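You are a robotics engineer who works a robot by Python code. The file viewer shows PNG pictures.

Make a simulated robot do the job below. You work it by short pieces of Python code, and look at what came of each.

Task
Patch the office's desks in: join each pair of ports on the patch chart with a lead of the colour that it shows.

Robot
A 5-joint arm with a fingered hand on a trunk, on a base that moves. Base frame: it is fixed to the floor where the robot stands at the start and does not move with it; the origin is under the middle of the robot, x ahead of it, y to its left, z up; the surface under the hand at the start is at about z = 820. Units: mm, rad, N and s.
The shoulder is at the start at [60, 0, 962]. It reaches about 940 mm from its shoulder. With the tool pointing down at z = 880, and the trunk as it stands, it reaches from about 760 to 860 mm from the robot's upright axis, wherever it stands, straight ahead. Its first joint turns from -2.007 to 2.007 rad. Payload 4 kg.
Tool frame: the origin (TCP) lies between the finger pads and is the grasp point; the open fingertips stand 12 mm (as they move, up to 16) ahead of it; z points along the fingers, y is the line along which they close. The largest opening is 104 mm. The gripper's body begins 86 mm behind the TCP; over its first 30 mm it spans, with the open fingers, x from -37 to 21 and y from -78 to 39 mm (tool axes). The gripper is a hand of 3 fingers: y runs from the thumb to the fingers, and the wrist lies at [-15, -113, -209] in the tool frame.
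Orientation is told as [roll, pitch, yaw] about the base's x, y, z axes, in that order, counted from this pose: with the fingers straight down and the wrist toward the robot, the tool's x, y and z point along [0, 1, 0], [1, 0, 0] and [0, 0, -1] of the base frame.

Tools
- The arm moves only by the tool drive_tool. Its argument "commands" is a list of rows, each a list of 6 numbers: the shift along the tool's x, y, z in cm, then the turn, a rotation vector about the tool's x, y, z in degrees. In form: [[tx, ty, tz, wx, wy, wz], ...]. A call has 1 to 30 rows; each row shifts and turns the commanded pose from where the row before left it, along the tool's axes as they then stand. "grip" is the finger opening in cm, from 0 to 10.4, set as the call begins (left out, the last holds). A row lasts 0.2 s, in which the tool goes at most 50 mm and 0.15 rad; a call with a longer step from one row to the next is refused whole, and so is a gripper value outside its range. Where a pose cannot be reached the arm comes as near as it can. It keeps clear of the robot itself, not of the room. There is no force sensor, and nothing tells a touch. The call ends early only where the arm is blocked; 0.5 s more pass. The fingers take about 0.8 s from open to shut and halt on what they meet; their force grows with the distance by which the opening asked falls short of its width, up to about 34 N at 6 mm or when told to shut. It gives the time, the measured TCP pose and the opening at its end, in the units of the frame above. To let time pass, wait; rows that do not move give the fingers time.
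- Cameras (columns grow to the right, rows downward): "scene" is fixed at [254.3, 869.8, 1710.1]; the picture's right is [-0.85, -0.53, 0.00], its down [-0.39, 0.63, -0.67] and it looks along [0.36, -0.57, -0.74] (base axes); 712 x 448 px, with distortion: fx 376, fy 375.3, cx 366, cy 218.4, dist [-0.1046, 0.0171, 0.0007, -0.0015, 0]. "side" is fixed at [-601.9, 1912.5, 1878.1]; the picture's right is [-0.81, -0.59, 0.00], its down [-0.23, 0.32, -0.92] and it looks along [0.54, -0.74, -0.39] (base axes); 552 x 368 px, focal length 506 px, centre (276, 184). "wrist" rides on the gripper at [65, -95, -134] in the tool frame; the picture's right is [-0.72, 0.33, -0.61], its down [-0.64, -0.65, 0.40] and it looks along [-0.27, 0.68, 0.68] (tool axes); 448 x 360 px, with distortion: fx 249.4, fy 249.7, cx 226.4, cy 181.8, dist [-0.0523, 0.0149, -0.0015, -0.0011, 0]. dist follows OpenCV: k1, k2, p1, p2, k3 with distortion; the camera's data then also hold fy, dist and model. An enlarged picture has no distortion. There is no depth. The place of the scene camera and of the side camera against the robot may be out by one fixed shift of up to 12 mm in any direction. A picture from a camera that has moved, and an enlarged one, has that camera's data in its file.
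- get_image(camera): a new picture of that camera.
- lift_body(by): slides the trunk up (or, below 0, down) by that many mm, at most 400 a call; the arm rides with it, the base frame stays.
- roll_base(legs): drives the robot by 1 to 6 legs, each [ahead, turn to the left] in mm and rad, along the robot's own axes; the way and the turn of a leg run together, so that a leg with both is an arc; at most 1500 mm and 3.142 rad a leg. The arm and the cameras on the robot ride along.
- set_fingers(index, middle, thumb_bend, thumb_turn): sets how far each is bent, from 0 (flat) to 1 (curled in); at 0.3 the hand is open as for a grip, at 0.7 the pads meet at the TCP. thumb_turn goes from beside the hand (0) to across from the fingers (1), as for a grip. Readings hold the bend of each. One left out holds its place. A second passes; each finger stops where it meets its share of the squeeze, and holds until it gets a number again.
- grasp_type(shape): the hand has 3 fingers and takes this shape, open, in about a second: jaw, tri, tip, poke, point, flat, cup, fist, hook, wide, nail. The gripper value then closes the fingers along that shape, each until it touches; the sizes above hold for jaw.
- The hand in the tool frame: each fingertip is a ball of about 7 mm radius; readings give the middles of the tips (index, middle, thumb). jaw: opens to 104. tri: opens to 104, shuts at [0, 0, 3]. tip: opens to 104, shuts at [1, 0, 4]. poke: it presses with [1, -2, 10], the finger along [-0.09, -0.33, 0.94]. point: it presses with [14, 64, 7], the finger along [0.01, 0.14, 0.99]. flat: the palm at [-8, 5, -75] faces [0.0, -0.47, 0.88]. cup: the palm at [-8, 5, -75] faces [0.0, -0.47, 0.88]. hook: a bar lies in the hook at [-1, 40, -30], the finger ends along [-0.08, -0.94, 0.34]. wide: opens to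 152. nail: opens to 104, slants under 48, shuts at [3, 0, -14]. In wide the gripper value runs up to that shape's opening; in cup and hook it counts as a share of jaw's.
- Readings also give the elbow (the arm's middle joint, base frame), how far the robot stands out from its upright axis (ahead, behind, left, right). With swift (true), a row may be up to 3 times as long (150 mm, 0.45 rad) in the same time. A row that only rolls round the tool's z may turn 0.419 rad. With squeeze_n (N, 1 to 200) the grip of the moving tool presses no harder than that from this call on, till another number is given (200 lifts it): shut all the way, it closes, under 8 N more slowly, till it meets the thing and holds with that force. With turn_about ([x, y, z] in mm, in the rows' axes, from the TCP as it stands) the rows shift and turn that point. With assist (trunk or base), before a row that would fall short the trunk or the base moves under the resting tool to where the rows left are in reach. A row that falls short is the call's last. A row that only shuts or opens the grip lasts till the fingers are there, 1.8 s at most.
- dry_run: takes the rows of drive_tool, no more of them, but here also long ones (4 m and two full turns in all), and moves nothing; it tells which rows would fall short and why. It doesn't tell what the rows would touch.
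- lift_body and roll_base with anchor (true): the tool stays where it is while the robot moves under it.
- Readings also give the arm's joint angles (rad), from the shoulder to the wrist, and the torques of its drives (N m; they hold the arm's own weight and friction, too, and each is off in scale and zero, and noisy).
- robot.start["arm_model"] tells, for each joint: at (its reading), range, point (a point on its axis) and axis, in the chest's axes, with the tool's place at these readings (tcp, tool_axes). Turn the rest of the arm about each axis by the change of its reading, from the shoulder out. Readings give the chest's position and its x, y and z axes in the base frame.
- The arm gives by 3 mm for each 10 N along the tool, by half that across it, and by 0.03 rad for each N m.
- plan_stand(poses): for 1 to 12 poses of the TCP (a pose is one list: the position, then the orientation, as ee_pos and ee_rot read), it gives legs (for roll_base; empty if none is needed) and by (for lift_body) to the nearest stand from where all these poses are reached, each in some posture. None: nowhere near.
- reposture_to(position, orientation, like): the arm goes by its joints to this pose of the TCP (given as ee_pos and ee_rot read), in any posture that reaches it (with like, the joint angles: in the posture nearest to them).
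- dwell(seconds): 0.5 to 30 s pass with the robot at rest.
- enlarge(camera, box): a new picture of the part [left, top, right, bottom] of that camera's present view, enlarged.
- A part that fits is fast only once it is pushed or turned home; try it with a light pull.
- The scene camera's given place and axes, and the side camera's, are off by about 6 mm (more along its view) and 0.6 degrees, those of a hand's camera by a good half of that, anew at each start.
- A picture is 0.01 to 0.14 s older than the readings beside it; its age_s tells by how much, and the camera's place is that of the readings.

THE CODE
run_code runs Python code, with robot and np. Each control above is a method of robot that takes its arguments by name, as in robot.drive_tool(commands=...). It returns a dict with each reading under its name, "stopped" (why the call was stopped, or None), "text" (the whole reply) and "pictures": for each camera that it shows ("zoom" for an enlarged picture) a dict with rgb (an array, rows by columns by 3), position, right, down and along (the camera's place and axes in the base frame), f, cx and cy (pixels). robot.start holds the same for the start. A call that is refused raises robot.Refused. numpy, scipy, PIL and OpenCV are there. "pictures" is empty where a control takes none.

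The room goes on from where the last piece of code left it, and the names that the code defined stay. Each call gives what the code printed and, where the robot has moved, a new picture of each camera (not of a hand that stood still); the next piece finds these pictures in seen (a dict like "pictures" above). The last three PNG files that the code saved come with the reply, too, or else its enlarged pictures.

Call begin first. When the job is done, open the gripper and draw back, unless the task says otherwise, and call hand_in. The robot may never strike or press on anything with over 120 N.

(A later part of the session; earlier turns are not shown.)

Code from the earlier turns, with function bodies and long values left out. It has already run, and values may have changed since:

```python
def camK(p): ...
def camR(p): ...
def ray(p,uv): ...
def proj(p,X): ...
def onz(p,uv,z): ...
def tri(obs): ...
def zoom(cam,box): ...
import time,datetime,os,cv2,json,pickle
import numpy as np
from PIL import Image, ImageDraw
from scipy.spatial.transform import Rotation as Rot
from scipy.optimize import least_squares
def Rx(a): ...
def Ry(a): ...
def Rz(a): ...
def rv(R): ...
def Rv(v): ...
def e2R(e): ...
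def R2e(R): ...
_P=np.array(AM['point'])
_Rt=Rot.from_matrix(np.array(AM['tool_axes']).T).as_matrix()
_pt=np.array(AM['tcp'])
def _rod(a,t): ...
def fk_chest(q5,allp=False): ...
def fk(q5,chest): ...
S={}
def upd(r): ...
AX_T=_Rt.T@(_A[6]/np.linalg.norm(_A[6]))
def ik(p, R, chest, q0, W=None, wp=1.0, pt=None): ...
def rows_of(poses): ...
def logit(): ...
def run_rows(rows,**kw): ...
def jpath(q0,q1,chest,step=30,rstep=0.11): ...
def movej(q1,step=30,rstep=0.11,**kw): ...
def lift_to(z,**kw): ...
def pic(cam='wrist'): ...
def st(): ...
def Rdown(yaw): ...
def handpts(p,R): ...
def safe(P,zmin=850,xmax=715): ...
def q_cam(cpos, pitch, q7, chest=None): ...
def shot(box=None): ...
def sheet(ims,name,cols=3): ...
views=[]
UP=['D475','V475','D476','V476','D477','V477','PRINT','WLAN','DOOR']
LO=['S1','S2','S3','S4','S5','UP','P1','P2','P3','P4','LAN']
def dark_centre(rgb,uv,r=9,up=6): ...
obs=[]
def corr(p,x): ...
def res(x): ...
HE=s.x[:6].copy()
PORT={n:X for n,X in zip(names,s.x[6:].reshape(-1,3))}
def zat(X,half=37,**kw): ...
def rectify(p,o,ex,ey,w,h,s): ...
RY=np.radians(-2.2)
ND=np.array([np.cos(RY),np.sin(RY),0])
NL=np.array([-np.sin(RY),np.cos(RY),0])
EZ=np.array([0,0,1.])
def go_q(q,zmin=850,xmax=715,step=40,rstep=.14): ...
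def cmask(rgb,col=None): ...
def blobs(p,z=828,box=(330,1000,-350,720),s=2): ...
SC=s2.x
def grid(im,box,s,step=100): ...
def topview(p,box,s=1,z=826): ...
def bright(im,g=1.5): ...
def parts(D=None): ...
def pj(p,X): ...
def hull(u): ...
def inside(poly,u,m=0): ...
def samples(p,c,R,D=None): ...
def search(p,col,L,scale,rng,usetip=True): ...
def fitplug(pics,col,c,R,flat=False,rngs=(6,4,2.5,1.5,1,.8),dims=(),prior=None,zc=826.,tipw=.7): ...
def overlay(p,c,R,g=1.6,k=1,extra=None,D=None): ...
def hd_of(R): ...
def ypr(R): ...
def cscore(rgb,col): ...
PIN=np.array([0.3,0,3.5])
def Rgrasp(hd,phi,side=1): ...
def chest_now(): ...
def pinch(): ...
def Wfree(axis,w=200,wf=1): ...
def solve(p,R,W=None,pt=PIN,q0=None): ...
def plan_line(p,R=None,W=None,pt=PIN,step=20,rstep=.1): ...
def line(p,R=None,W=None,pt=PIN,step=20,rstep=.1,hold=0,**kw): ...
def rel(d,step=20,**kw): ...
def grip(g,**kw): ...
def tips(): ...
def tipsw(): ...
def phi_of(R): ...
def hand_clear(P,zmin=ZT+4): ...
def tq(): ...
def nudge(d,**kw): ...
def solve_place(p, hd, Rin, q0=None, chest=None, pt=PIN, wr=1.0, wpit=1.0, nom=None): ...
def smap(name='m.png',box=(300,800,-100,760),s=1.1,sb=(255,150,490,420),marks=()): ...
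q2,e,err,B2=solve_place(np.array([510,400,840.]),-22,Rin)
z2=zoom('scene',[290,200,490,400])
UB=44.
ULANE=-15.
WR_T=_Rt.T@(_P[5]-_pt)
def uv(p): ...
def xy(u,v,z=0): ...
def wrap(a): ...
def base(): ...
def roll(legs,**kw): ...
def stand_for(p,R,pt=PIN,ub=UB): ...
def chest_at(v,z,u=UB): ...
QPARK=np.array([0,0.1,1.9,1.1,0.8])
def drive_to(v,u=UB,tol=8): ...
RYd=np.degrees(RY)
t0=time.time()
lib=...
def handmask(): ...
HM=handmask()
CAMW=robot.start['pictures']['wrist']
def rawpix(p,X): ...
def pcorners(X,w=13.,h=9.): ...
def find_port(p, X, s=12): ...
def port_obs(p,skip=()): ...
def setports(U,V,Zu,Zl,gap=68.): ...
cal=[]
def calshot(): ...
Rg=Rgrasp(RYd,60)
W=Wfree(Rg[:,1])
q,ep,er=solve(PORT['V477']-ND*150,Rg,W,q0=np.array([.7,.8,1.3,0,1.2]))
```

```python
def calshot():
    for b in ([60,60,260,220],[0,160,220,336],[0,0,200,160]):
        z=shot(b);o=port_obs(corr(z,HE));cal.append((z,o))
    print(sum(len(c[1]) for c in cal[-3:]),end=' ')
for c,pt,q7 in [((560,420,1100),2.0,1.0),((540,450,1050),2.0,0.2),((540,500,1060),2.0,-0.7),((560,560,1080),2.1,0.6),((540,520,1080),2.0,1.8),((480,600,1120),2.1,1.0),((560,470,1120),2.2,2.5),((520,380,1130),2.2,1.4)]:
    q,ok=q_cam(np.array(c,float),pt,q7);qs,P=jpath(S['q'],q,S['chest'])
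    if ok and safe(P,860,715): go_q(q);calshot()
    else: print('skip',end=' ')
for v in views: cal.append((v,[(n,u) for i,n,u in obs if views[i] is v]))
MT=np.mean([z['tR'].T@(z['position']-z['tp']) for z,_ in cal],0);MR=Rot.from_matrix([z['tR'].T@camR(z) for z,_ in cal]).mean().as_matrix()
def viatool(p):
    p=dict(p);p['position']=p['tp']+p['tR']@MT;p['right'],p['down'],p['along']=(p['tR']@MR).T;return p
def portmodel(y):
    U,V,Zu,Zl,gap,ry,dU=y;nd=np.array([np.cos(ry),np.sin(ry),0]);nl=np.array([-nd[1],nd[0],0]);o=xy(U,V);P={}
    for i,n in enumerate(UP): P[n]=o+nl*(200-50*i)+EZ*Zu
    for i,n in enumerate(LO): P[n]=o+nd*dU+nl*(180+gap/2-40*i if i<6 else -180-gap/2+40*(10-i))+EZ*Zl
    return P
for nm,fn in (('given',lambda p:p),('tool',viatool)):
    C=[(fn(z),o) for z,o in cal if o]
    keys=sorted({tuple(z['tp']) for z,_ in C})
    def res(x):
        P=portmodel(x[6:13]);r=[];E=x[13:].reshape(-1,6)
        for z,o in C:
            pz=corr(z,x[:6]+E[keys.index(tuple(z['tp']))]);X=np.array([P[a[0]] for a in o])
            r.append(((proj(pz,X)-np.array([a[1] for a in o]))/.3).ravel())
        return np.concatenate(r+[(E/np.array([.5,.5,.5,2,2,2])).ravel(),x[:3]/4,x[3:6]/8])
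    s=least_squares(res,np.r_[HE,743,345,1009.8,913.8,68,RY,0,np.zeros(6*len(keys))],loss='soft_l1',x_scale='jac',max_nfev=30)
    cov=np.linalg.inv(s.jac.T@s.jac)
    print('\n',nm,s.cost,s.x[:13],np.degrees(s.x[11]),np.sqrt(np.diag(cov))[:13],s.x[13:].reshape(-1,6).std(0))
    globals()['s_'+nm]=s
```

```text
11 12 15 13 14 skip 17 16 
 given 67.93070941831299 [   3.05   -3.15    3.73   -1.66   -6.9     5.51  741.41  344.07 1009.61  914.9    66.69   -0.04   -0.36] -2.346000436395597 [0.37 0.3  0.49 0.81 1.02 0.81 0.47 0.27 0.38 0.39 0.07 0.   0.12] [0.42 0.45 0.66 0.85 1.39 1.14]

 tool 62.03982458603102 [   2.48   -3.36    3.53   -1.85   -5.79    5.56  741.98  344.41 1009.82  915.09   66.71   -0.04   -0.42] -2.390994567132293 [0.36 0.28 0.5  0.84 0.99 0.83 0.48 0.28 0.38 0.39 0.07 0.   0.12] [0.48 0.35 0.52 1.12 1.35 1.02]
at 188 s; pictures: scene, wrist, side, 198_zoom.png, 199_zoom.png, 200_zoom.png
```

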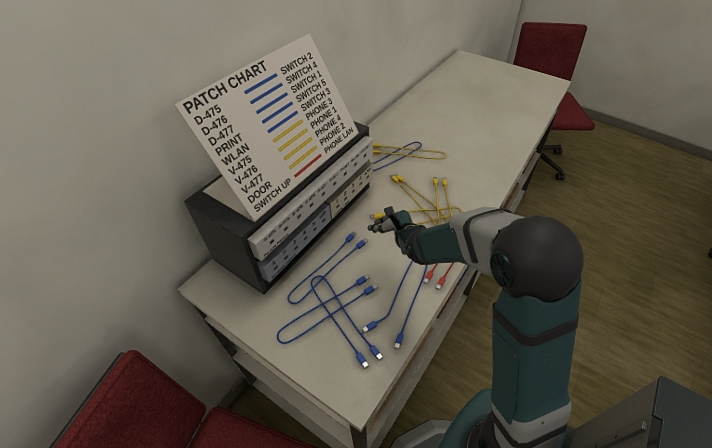

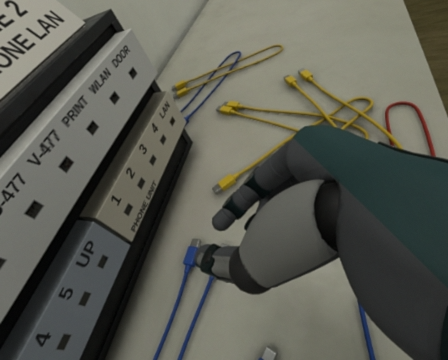

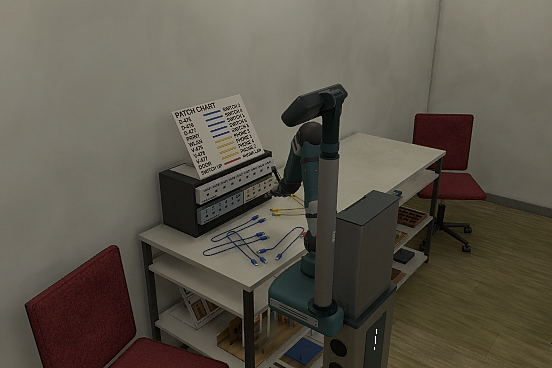

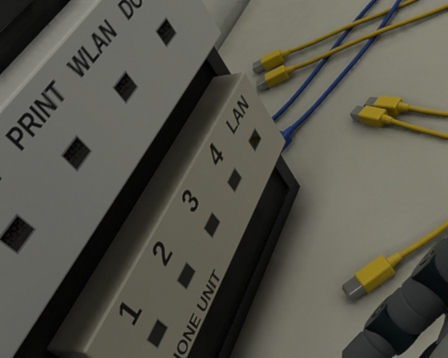

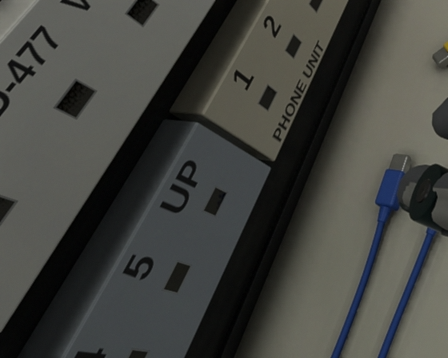

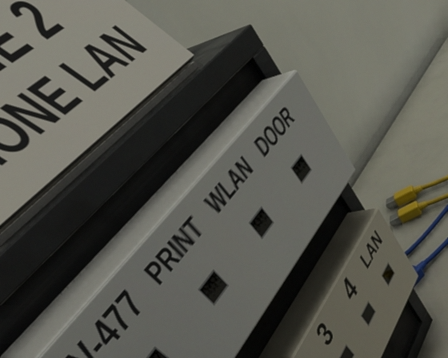

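```python
x=(s_given.x[:13]+s_tool.x[:13])/2;HE=x[:6].copy();PORT=portmodel(np.r_[x[6:12],0]+np.array([-.2,0,0,0,0,0,0]));RY=x[11];RYd=np.degrees(RY)
ND=np.array([np.cos(RY),np.sin(RY),0]);NL=np.array([-ND[1],ND[0],0])
pickle.dump(dict(HE=HE,SC=SC,PORT=PORT,RY=RY,MT=MT,MR=MR),open('cal.pkl','wb'))
lib=r'''
def cam(p):
    # wrist picture with the best known camera pose
    q=viatool(p);p=dict(p);p['position']=(p['position']+q['position'])/2
    Rc=camR(p);Rc=Rot.from_matrix([Rc,camR(q)]).mean().as_matrix();p['right'],p['down'],p['along']=Rc.T
    return corr(p,HE)
def camnow():
    p=dict(CAMW);p['tp']=S['p'];p['tR']=S['R'];return corr(viatool(p),HE)
def zat(X,half=45):
    u=proj(camnow(),np.array(X,float));h=half*.8
    u=np.clip(u,[half,h],[448-half,360-h])
    return cam(shot([u[0]-half,u[1]-h,u[0]+half,u[1]+h]))
def dvec(hd): return np.array([np.cos(np.radians(hd)),np.sin(np.radians(hd)),0])
def hullmask(p,c,R,k=4):
    h,w=p['rgb'].shape[:2];m=np.zeros((h//k+1,w//k+1),np.uint8);Ps=parts()
    for P in (Ps[0][::3],Ps[1]):
        u=pj(p,P@R.T+c)/k;cv2.fillConvexPoly(m,np.round(u[hull(u)]).astype(np.int32),1)
    t=np.zeros_like(m);u=pj(p,Ps[2]@R.T+c)/k;cv2.fillConvexPoly(t,np.round(u[hull(u)]).astype(np.int32),1)
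    return m,t
def coarse(p,col,c,hd,dh=30,rad=22,z=826.):
    k=4;M=cv2.resize((cscore(p['rgb'],col)>.17).astype(np.float32),None,fx=1/k,fy=1/k,interpolation=cv2.INTER_AREA)
    c=np.array([c[0],c[1],z]);best=None;sc=p['f']/np.linalg.norm(c-p['position'])/k;r=int(rad*sc)
    for h in np.arange(hd-dh,hd+dh+.1,5):
        m,t=hullmask(p,c,Rz(np.radians(h)),k);m=m[:M.shape[0],:M.shape[1]];t=t[:M.shape[0],:M.shape[1]]
        ring=cv2.dilate(m,np.ones((int(3*sc)*2+1,)*2,np.uint8))-m
        T=m.astype(np.float32)-.7*ring-.7*(t>m)
        Cc=cv2.matchTemplate(cv2.copyMakeBorder(M,r,r,r,r,cv2.BORDER_CONSTANT),T.astype(np.float32),cv2.TM_CCORR)/m.sum()
        j,i=np.unravel_index(Cc.argmax(),Cc.shape)
        if best is None or Cc[j,i]>best[0]: best=(Cc[j,i],h,onz(p,pj(p,c)+k*np.array([i-r,j-r]),z))
    return best
def see_plug(col,c,hd,half=50,dh=30,rad=22,z=826.):
    p=zat([c[0],c[1],z],half);s,h,c=coarse(p,col,c,hd,dh,rad,z)
    c,R,inf=fitplug([p],col,c,Rz(np.radians(h)),flat=1,rngs=(3,2,1.5,1),zc=z);inf['score']=round(float(s),2)
    return c,R,inf,overlay(p,c,R)
def settle(p,tol=.7,n=3,pt=PIN):
    for k in range(n):
        e=np.array(p,float)-S['p']-S['R']@pt
        if np.linalg.norm(e)<tol: break
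        line(p,pt=pt)
    return np.array(p,float)-S['p']-S['R']@pt
def qseed(R):
    a=R@AX_T;az=wrap(np.arctan2(a[1],a[0])-S['chest'][3]);pit=np.arccos(a[2]);best=None
    for q7 in np.arange(-2.9,2.91,.2):
        q=np.array([-az,.7,1.6,pit-2.3,q7]);e=np.linalg.norm(rv(fk(q,S['chest'])[1]@R.T))
        if best is None or e<best[0]: best=(e,q)
    return best[1]
def goto(p,R,W=None,zmin=850,xmax=715):
    q,ep,er=solve(p,R,W,q0=qseed(R));assert np.linalg.norm(ep)<2,(ep,q)
    go_q(q,zmin,xmax,step=30,rstep=.13);return er
'''
open('lib9.py','w').write(lib);exec(lib)
go_q(QPARK,zmin=900)
c=np.array([871,-158,826.]);hd=18;Rg=Rgrasp(hd,55);sf=stand_for(c,Rg);print(sf)
print(drive_to(sf[0]));grip(2.8)
W=Wfree(Rg[:,1])
print(goto(c-dvec(hd)*150+EZ*150,Rg,W));print(line(c-dvec(hd)*30+EZ*35,Rg,W,step=25));st()
c,R,inf,im=see_plug('y',c,hd);print(c,ypr(R),inf);Image.fromarray(im).save('a.png')
```

```text
(np.float64(150.41459703743087), np.float64(606.8268035973483), np.float64(-22.24131859846617))
[ 44.83 150.18   0.  ]
[-0.09  0.28 -0.  ]
[-0.02  0.07 -0.  ]
p [ 834.8 -168.4  861.9] e [0.89, -0.005, -1.259] q [0.419, 1.026, 1.332, -0.264, 1.112] chest [50.6, 148.2, 1062.0, -0.041] open 28.6 t 212.6
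[ 869.27 -156.06  826.16] [23.4  0.2  0.1] {'n': 107, 'of': 155, 'rms': 0.164, 'score': 0.66}
at 213 s; pictures: scene, wrist, side, a.png
```

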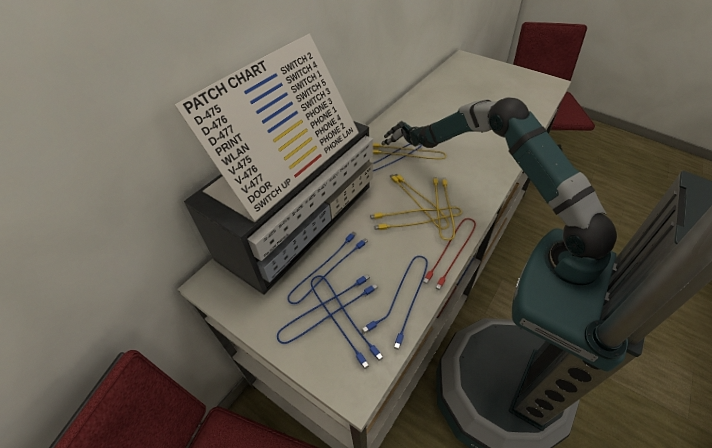

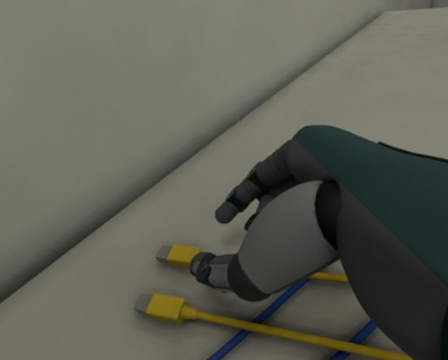

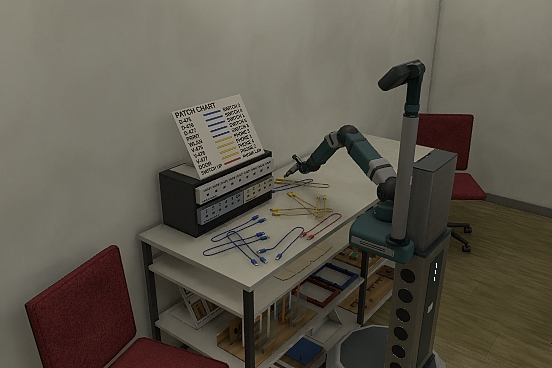

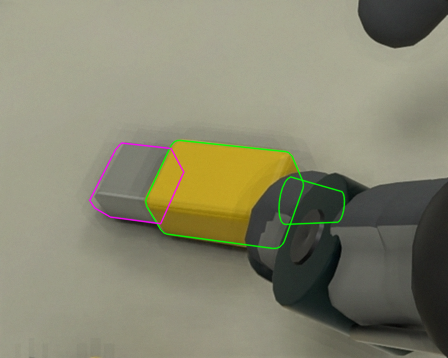

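```python
line(c-dvec(hd)*55+EZ*35,Rg,W)
c,R,inf,im=see_plug('y',c,hd_of(R));print(c,ypr(R),inf);Image.fromarray(im).save('a.png')
hd=hd_of(R)
for ph in (45,48,50,55,60): print(ph,np.round(stand_for(c,Rgrasp(hd,ph)),1),np.round(stand_for(PORT['P4']-ND*13,Rgrasp(RYd,ph)),1))
print(base())
```

```text
[ 868.72 -157.38  826.24] [22.5  0.5  0. ] {'n': 156, 'of': 157, 'rms': 0.182, 'score': 0.92}
45 [145.8 621.4 -21.9] [779.  675.4 -46.8]
48 [124.  608.6 -20.5] [747.9 648.1 -45.4]
50 [110.9 600.9 -19.6] [729.7 632.1 -44.5]
55 [ 82.5 584.4 -17.7] [691.6 598.4 -42.6]
60 [ 59.6 571.2 -16.1] [662. 572. -41.]
[ 44.64 150.07   0.  ]
at 213 s; pictures: scene, wrist, side, a.png
```

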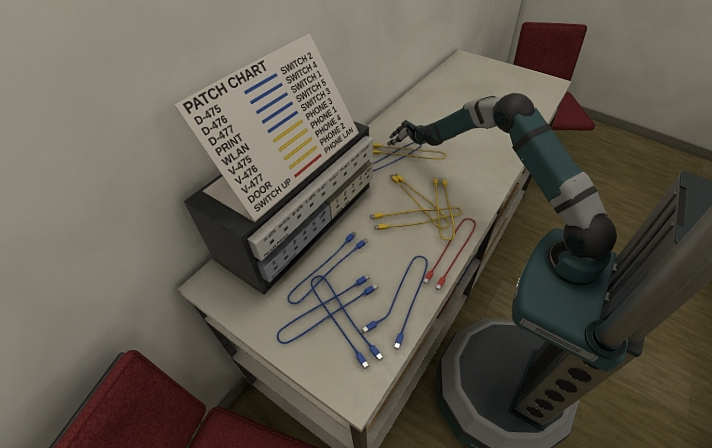

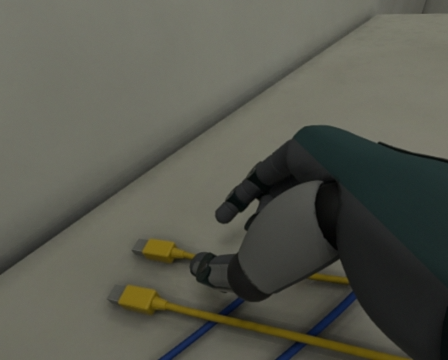

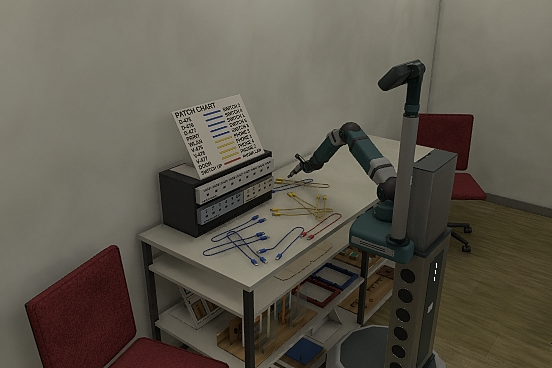

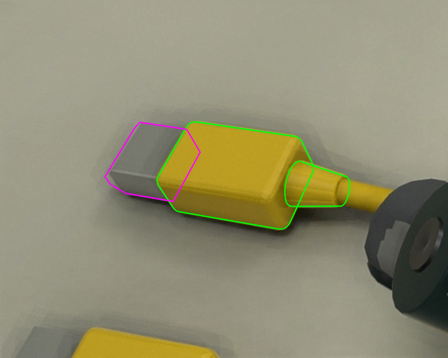

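```python
lib=r'''
def retract(h=170,back=120):
    a=S['R']@AX_T;a[2]=0;a=a/max(np.linalg.norm(a),.5)
    rel(EZ*25,step=12);line(pinch()-a*back+EZ*(h-25),step=30)
def Lsolve(c,hd,phi0=55):
    Rg=Rgrasp(hd,phi0);q,ep,er=solve(c,Rg,Wfree(Rg[:,1],400,.3),q0=qseed(Rg));cc,dR=chest_now();B=fk(q,cc)[1]@dR
    return B,float(np.degrees(np.arctan2(B[:,2]@dvec(hd),-B[2,2]))),float(np.linalg.norm(ep))
def touch_down(zmin=826.5,dq=1.0):
    t0=tq()[1];log=[]
    for k in range(12):
        nudge([0,0,-1.]);z=pinch()[2];d=tq()[1]-t0;log.append((round(z,1),round(d,1)))
        if k==0 and d<.6: t0+=d/2
        if d>dq or z<zmin: break
    return log
'''
open('lib9.py','a').write(lib);exec(lib)
retract();go_q(QPARK,zmin=900);print(drive_to(83,tol=5))
B,ph,e=Lsolve(c,hd);print(ph,e);W=Wfree(B[:,1])
goto(c-dvec(hd)*150+EZ*150,B,W);line(c-dvec(hd)*50+EZ*30,B,W,step=25)
c,R,inf,im=see_plug('y',c,hd);print(c,ypr(R),inf);hd=hd_of(R)
g=c-dvec(hd)*1.0;B,ph,e=Lsolve(g,hd);print(ph,e)
line(g+EZ*25,B);line([g[0],g[1],833],B,step=10);print(settle([g[0],g[1],833]));print(touch_down());print(tipsw())
z=cam(shot([150,185,270,281]));sheet([im,overlay(z,c,R),bright(zoom('side',[265,160,335,205])['rgb'])],'a.png')
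```

```text
[43.73 82.48 -0.  ]
54.65384850235764 4.844695904139037e-09
[ 869.08 -156.54  826.19] [22.4  0.5  0.1] {'n': 152, 'of': 154, 'rms': 0.165, 'score': 0.93}
55.560139860088164 8.063651519857326e-09
[ 0.43 -1.48  0.42]
[(np.float64(831.1), np.float64(-0.3)), (np.float64(830.7), np.float64(-0.0)), (np.float64(829.6), np.float64(0.2)), (np.float64(829.0), np.float64(0.8)), (np.float64(829.4), np.float64(2.2))]
[[ 875.69 -174.46  829.37]
 [ 821.89 -169.5   849.2 ]
 [ 858.1  -134.44  829.28]]
at 241 s; pictures: scene, wrist, side, a.png
```

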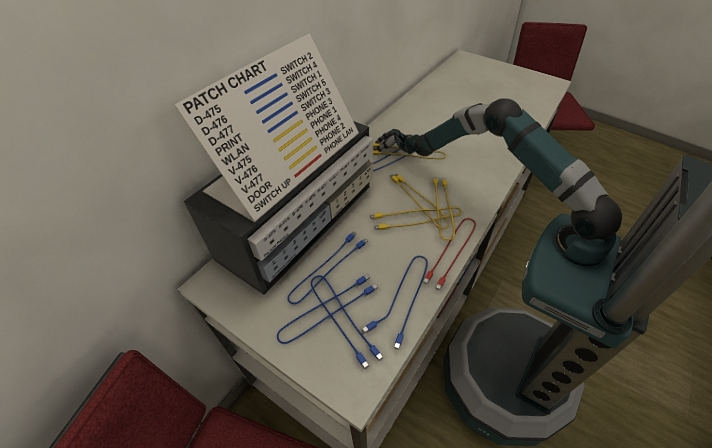

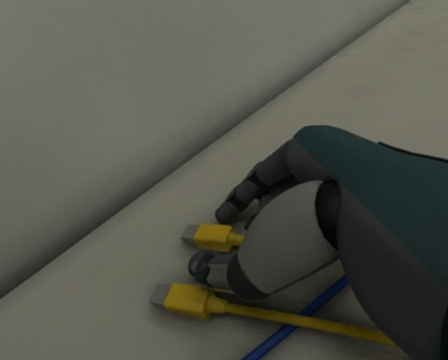

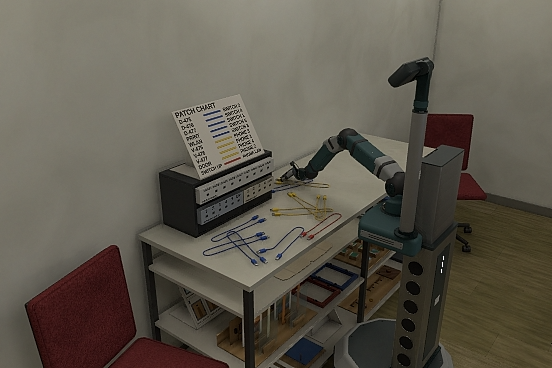

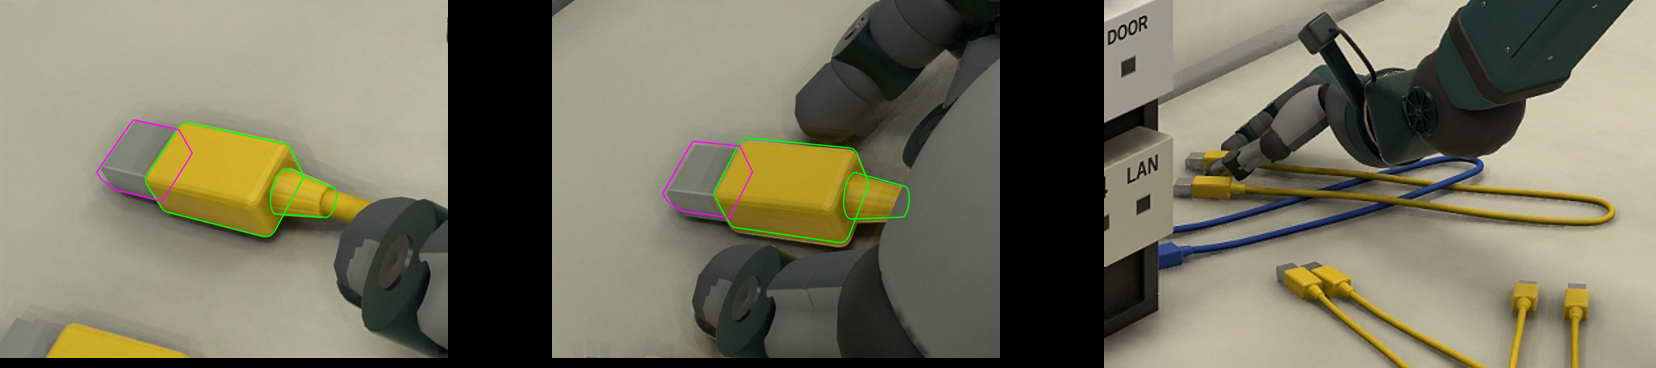

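```python
lib=r'''
IH={}
def tool_pic(box=(160,195,240,259)):
    # wrist zoom with the camera pose in the TOOL frame
    z=shot(box);p=dict(z);p['position']=MT.copy();p['right'],p['down'],p['along']=MR.T;return corr(p,HE)
def occ_tool(p):
    T=tips();h,w=p['rgb'].shape[:2];m=np.zeros((h,w),np.uint8)
    def ball(X,r):
        u=pj(p,np.array(X,float));cv2.circle(m,(int(u[0]),int(u[1])),int(r*p['f']/np.linalg.norm(X-p['position'])),1,-1)
    ball(T[2],10.5);ball(T[2]+[2,-6,-14],13);ball(T[2]+[0,-10,-28],12)
    ball(T[0]+[0,-3,0],8.5)
    return m>0
def inhand(col,c=None,R=None,rngs=(2.5,1.5,1,.8),n=1):
    ps=[tool_pic() for _ in range(n)];T=tips();mid=(T[0]+T[2])/2
    for p in ps: p['occ']=occ_tool(p)
    c=IH['c'] if c is None else c;R=IH['R'] if R is None else R
    pr=lambda c1,R1:np.array([((c1-mid)@R1[:,1])*.35,R1[1,0]*2,R1[1,2]*3])
    c,R,inf=fitplug(ps,col,c,R,rngs=rngs,prior=pr)
    IH.update(c=c,R=R,col=col);e=Rot.from_matrix(Rgrasp(0,55)@R).as_euler('ZYX',degrees=True)
    inf.update(yaw=round(e[0],1),phi=round(55+e[1],1),roll=round(e[2],1),pinch=np.round(R.T@(mid-c),1).tolist(),open=S['r']['opening'])
    im=overlay(ps[0],c,R);im[ps[0]['occ']]=im[ps[0]['occ']]*.8+np.array([30,0,0])
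    return inf,im
'''
open('lib9.py','a').write(lib);exec(lib)
nudge([0,0,1.3])
c,R,inf=fitplug([z],'y',c,R,flat=1,rngs=(2,1.5,1))
IH.update(c=S['R'].T@(c-S['p']),R=S['R'].T@R);print(IH)
grip(0,squeeze_n=25);print(tips())
inf,im1=inhand('y');print(inf)
rel([0,0,60],step=8);inf,im2=inhand('y');print(inf)
sheet([cv2.resize(i,None,fx=1.5,fy=1.5) for i in (im1,im2)],'a.png')
```

```text
{'c': array([-3.22,  0.07,  6.15]), 'R': array([[ 0.55, -0.  ,  0.83],
       [-0.01, -1.  ,  0.01],
       [ 0.83, -0.01, -0.55]])}
[[  0.6   9.4   4.1]
 [ -7.9  -3.1 -52.7]
 [  0.8 -14.    3. ]]
{'n': 69, 'of': 150, 'rms': 0.088, 'yaw': np.float64(2.3), 'phi': np.float64(59.6), 'roll': np.float64(0.9), 'pinch': [0.8, -0.5, 0.7], 'open': 10.9}
{'n': 73, 'of': 149, 'rms': 0.073, 'yaw': np.float64(1.4), 'phi': np.float64(57.0), 'roll': np.float64(0.1), 'pinch': [0.3, -0.1, 1.2], 'open': 11.5}
at 246 s; pictures: scene, wrist, side, a.png
```

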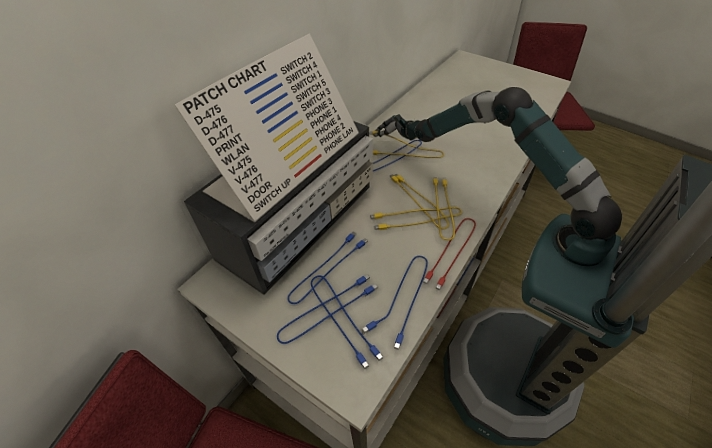

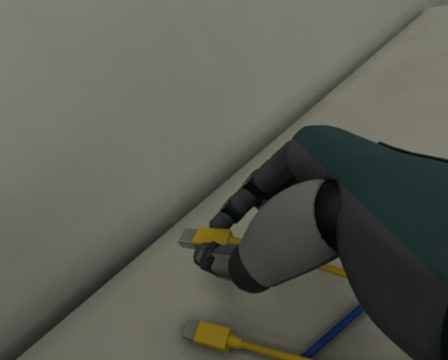

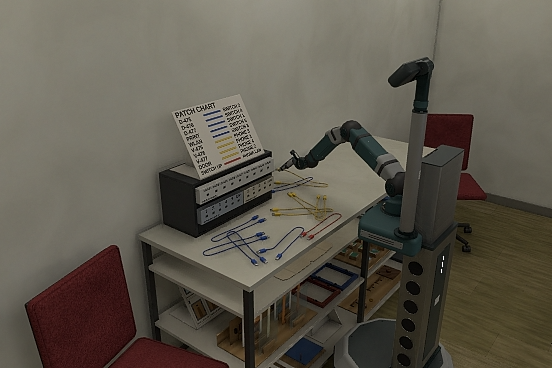

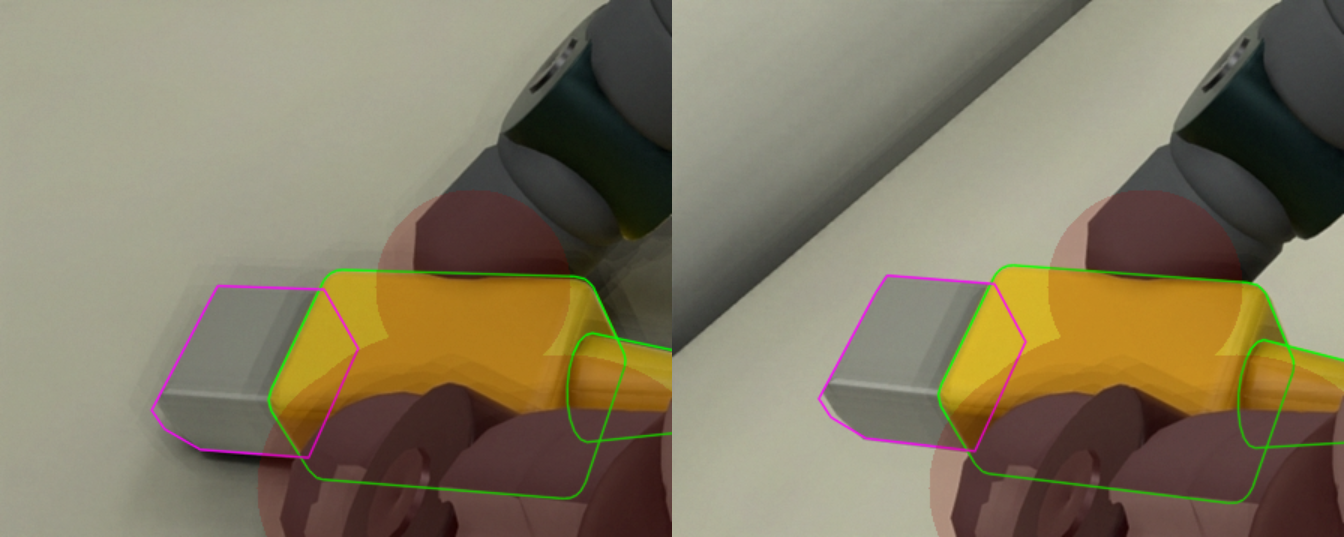

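```python
ims=[]
def sidez(X,half=60):
    sd=robot.start['pictures']['side'];u=proj(sd,np.array(X,float));h=half*2/3
    u=np.clip(u,[half,h],[552-half,368-h]);return bright(zoom('side',[u[0]-half,u[1]-h,u[0]+half,u[1]+h])['rgb'])
for p in ([850,-160,1010],[800,-160,1110],[750,-160,1210]):
    line(p,S['R'],Wfree(EZ,100,10),step=15);ims.append(sidez(np.array(p)+[-90,0,-130],70))
inf,im2=inhand('y');print(inf)
sheet(ims,'a.png')
```

```text
{'n': 74, 'of': 150, 'rms': 0.08, 'yaw': np.float64(-1.3), 'phi': np.float64(51.3), 'roll': np.float64(2.9), 'pinch': [0.2, -0.5, 0.6], 'open': 10.6}
at 253 s; pictures: scene, wrist, side, a.png
```

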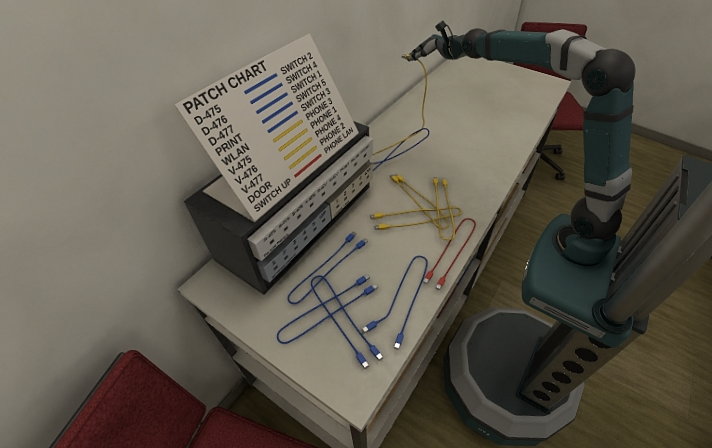

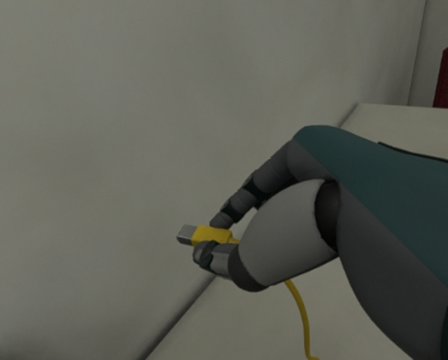

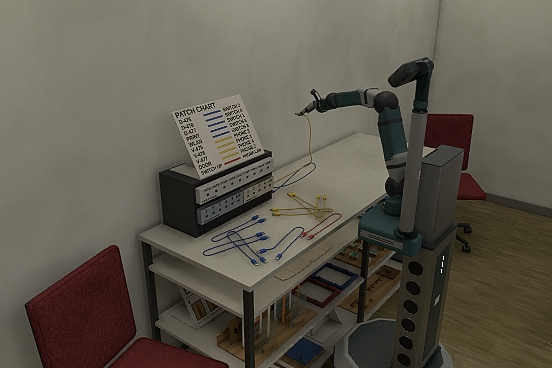

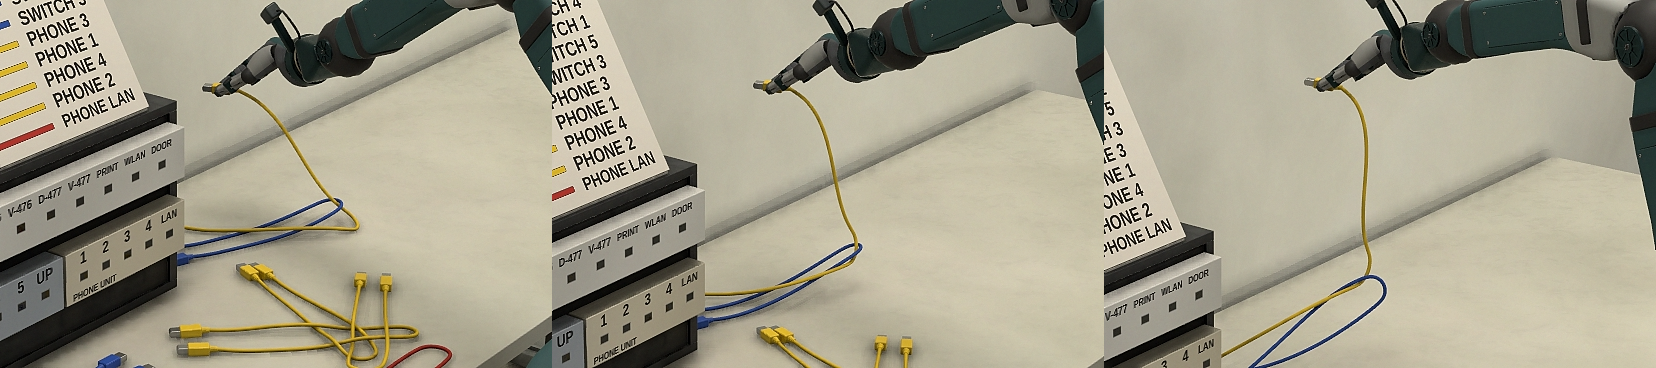

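```python
sheet([bright(zoom('scene',[360,105,450,175])['rgb']),bright(zoom('side',[262,145,332,200])['rgb'])],'a.png')
```

```text
at 253 s; pictures: a.png
```

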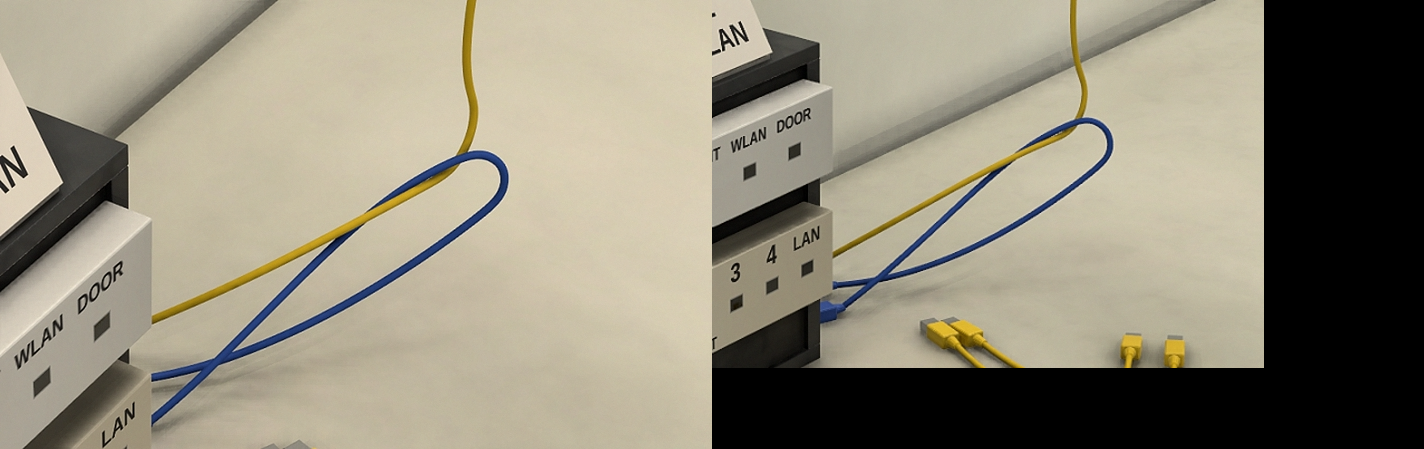

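```python
ims=[]
for k in range(3):
    upd(robot.lift_body(by=70));ims.append(sidez([750,-130,960],70))
st();sheet(ims,'a.png')
```

```text
p [ 747.5 -161.  1421.7] e [0.971, -0.008, -1.243] q [0.372, 0.253, 1.602, 0.176, 1.175] chest [46.6, 81.4, 1270.5, -0.043] open 10.3 t 257.9
at 258 s; pictures: scene, wrist, side, a.png
```

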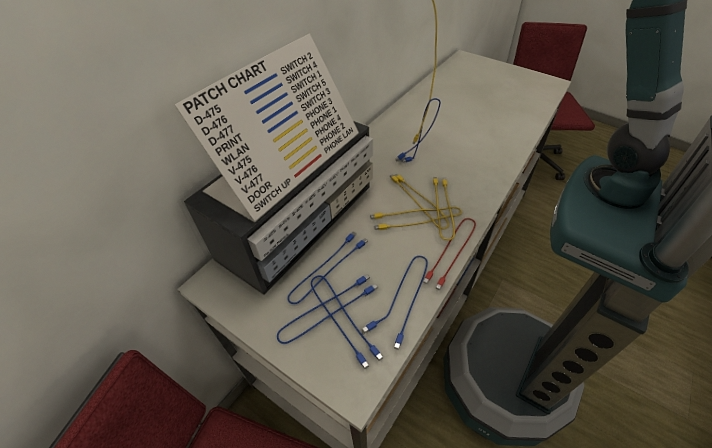

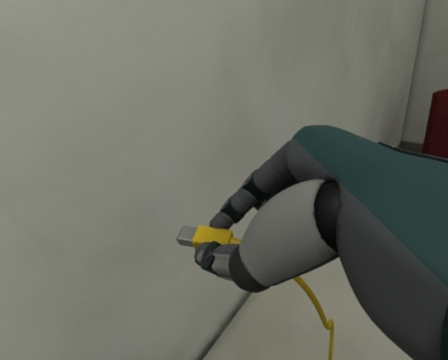

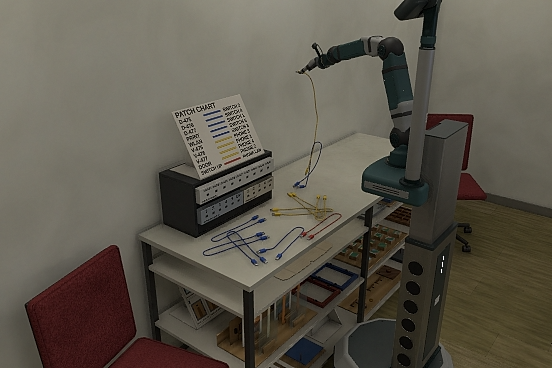

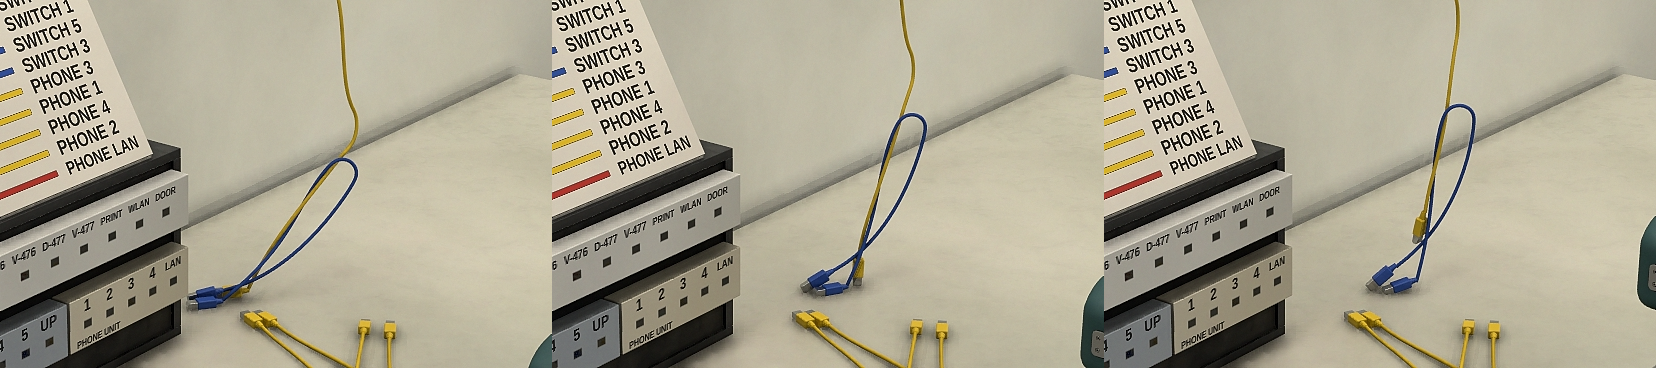

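```python
ims=[]
for p in ([740,-260,1430],[720,-360,1450],[700,-440,1490]):
    line(p,S['R'],Wfree(EZ,100,3),step=10);ims.append(sidez([720,-230,960],70))
st();sheet(ims,'a.png')
```

```text
p [ 698.5 -441.3 1492.1] e [0.967, -0.004, -1.595] q [0.724, 0.621, 0.852, 0.567, 1.175] chest [46.4, 81.1, 1270.5, -0.043] open 10.3 t 270.6
at 271 s; pictures: scene, wrist, side, a.png
```

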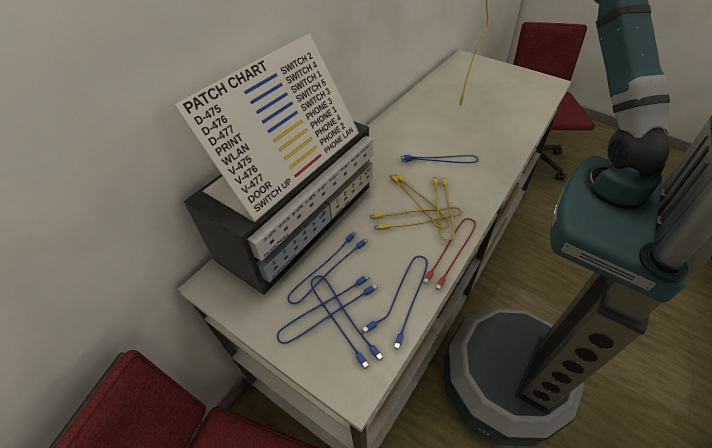

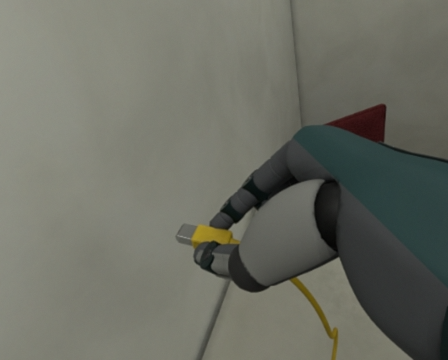

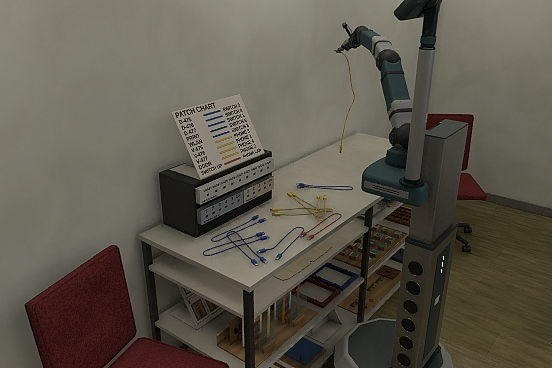

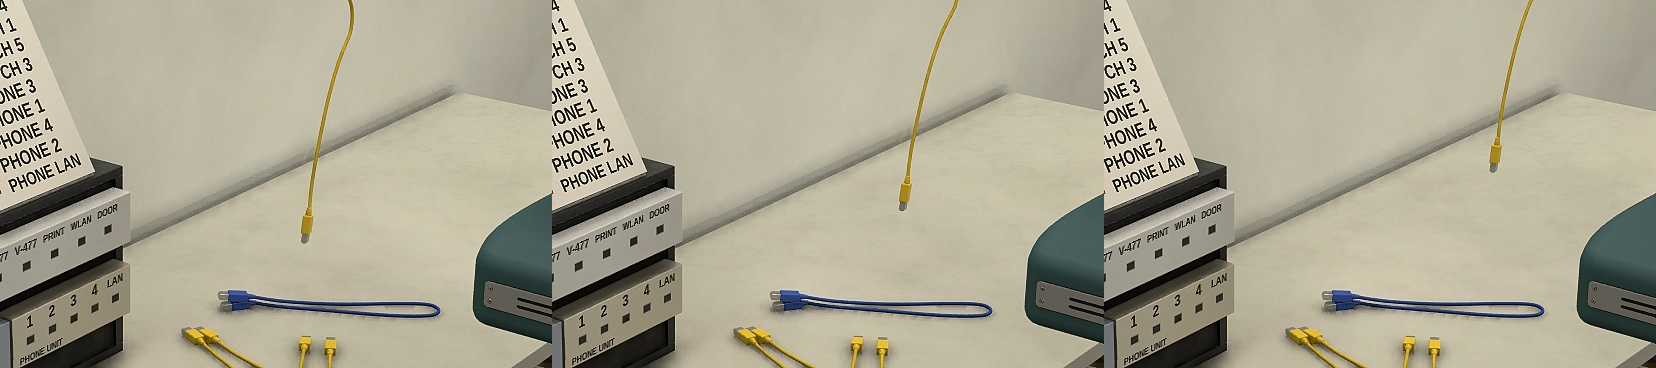

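```python
lib=r'''
def path(pts,Rs=None,W=None,pt=PIN,step=14,**kw):
    # several waypoints in one go
    c,dR=chest_now();qs=[S['q']];p0=S['p']+S['R']@pt;Ra=S['R']
    for i,p in enumerate(pts):
        p=np.array(p,float);Rb=Ra if Rs is None else Rs[i];w=rv(Rb@Ra.T)
        n=max(1,int(np.ceil(np.linalg.norm(p-p0)/step)),int(np.ceil(np.linalg.norm(w)/.07)))
        for k in range(1,n+1):
            q,ep,er=ik(p0+(p-p0)*k/n,Rv(w*k/n)@Ra@dR.T,c,qs[-1],W,wp=20,pt=dR@pt)
            assert np.linalg.norm(ep)<2,('unreachable',p,ep,q);qs.append(q)
        p0=p;Ra=Rb
    Q=[qs[0]]
    for q in qs[1:]: Q+=jpath(Q[-1],q,c,45,.14)[0][1:]
    P=[(a,B@dR) for a,B in (fk(q,c) for q in Q)]
    return run_rows(rows_of(P),**kw)
def hold_at(r,z,az=0.):
    # swing the arm to azimuth az (robot's own), pinch at radius r from the base axis, tilt kept
    a=S['R']@AX_T;h=S['chest'][3]+az;R=Rz(wrap(h-np.arctan2(a[1],a[0])))@S['R']
    p=np.r_[S['chest'][:2]+r*np.array([np.cos(h),np.sin(h)]),z]
    q,ep,er=solve(p,R,Wfree(EZ,100,1),q0=qseed(R));assert np.linalg.norm(ep)<2,ep
    movej(q,step=18,rstep=.08)
'''
open('lib9.py','a').write(lib);exec(lib)
hold_at(600,1490)
head=np.array([870,-90,829.]);hd=60;d=dvec(hd);Rg=Rgrasp(hd,55);sf=stand_for(head,Rg);print(sf)
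print(drive_to(sf[0],tol=25))
tail=head-d*560
W=Wfree(EZ,100,1)
def Rat(p,phi=55):
    # level L-grip that the arm can take at p from this stand
    sh=S['chest'][:3]+60*dvec(np.degrees(S['chest'][3]));h=np.degrees(np.arctan2(p[1]-sh[1],p[0]-sh[0]))+42
    for _ in range(3):
        R=Rgrasp(h,phi);w=p-R@PIN+R@WR_T;a=R@AX_T;h+=np.degrees(wrap(np.arctan2(w[1]-sh[1],w[0]-sh[0])-np.arctan2(a[1],a[0])))*.75
    return Rgrasp(h,phi)
p=np.r_[(tail+d*50)[:2],1420];path([p],[Rat(p)],W)
upd(robot.dwell(seconds=2));ims=[sidez(np.r_[p[:2],1100],100)]
lift_to(1130)
pts=[np.r_[(tail+d*s)[:2],z] for s,z in ((190,1200),(330,1050))];path(pts,[Rat(p) for p in pts],W);ims.append(sidez(np.r_[pts[0][:2],950],100))
pts=[np.r_[(tail+d*s)[:2],z] for s,z in ((450,920),(520,860),(560,842))];path(pts,[Rat(p) for p in pts],W);ims.append(sidez(np.r_[pts[0][:2],900],100))
st();inf,im2=inhand('y');print(inf);sheet(ims,'a.png')
```

```text
(np.float64(-373.20367150510737), np.float64(620.0989880853573), np.float64(19.758681401533828))
[  43.42 -355.31   -0.  ]
p [867.6 -88.6 842.1] e [0.959, 0.007, -0.541] q [-0.332, 1.325, 1.037, -0.311, 1.176] chest [28.9, -357.3, 1128.8, -0.042] open 10.7 t 319.6
{'n': 81, 'of': 158, 'rms': 0.065, 'yaw': np.float64(0.9), 'phi': np.float64(33.3), 'roll': np.float64(1.8), 'pinch': [-1.7, -0.5, 1.1], 'open': 10.7}
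at 320 s; pictures: scene, wrist, side, a.png
```

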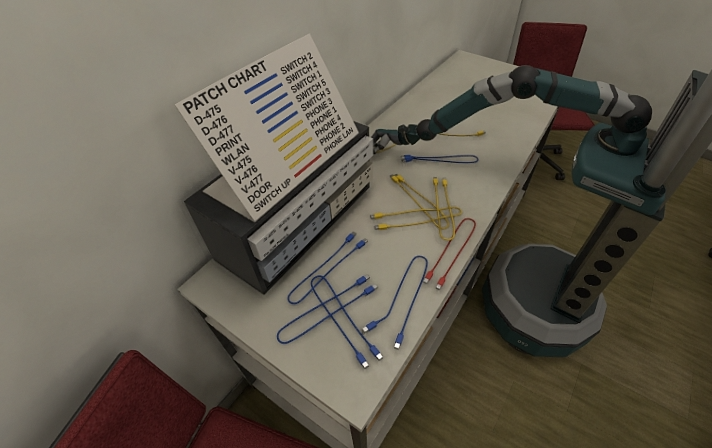

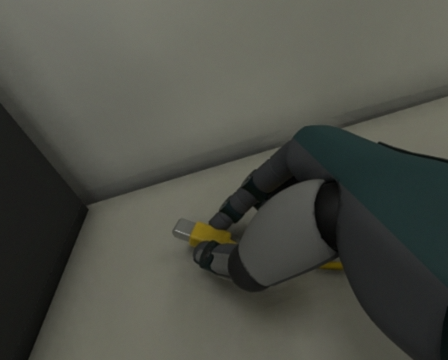

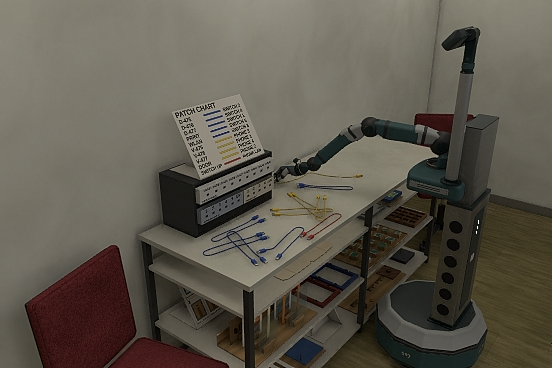

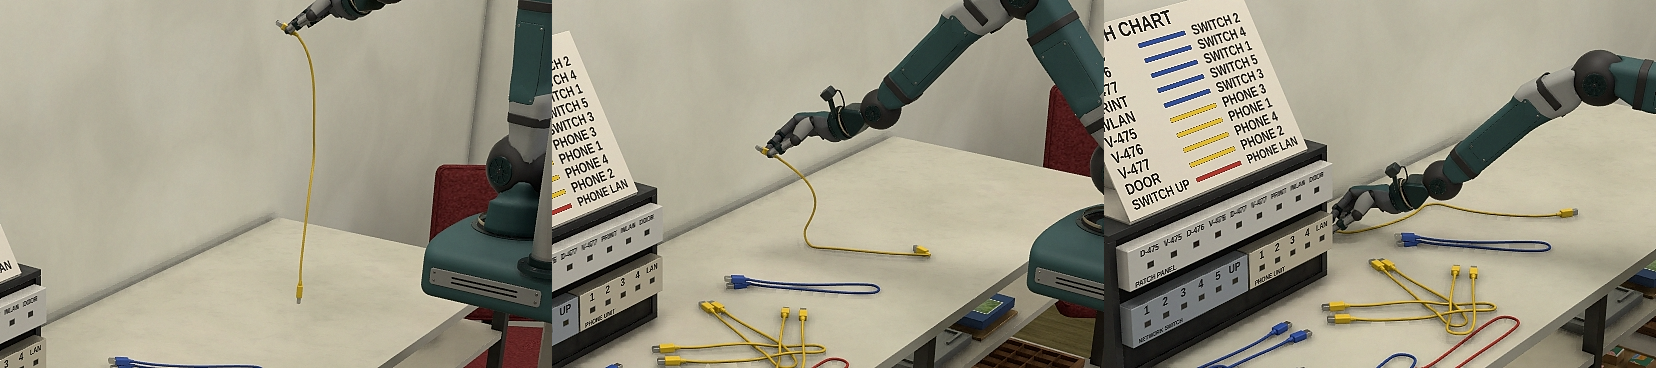

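```python
p=pinch();line([p[0],p[1],833],step=4);print(touch_down(zmin=828));print(tq())
inf,im1=inhand('y',c=IH['c'],R=Rv([0,np.radians(-10),0])@IH['R'],rngs=(4,3,2,1.5,1));print(inf)
nudge([0,0,1]);grip(2.6);z=cam(shot([150,185,270,281]))
rel([0,0,30],step=10);line(pinch()-dvec(60)*60+EZ*10)
c,R,inf,im2=see_plug('y',head,60,dh=45,rad=30);print(c,ypr(R),inf)
retract();go_q(QPARK,zmin=900)
sheet([im1,bright(z['rgb']),im2],'a.png')
```

```text
[(np.float64(831.1), np.float64(1.1))]
[ -0.1  -23.35  -8.37  -0.64  -0.11]
{'n': 78, 'of': 156, 'rms': 0.081, 'yaw': np.float64(1.1), 'phi': np.float64(37.9), 'roll': np.float64(1.9), 'pinch': [-1.5, -0.7, 0.5], 'open': 10.7}
[865.69 -86.57 826.44] [60.  -0.3  0.2] {'n': 157, 'of': 157, 'rms': 0.146, 'score': 0.92}
at 330 s; pictures: scene, wrist, side, a.png
```

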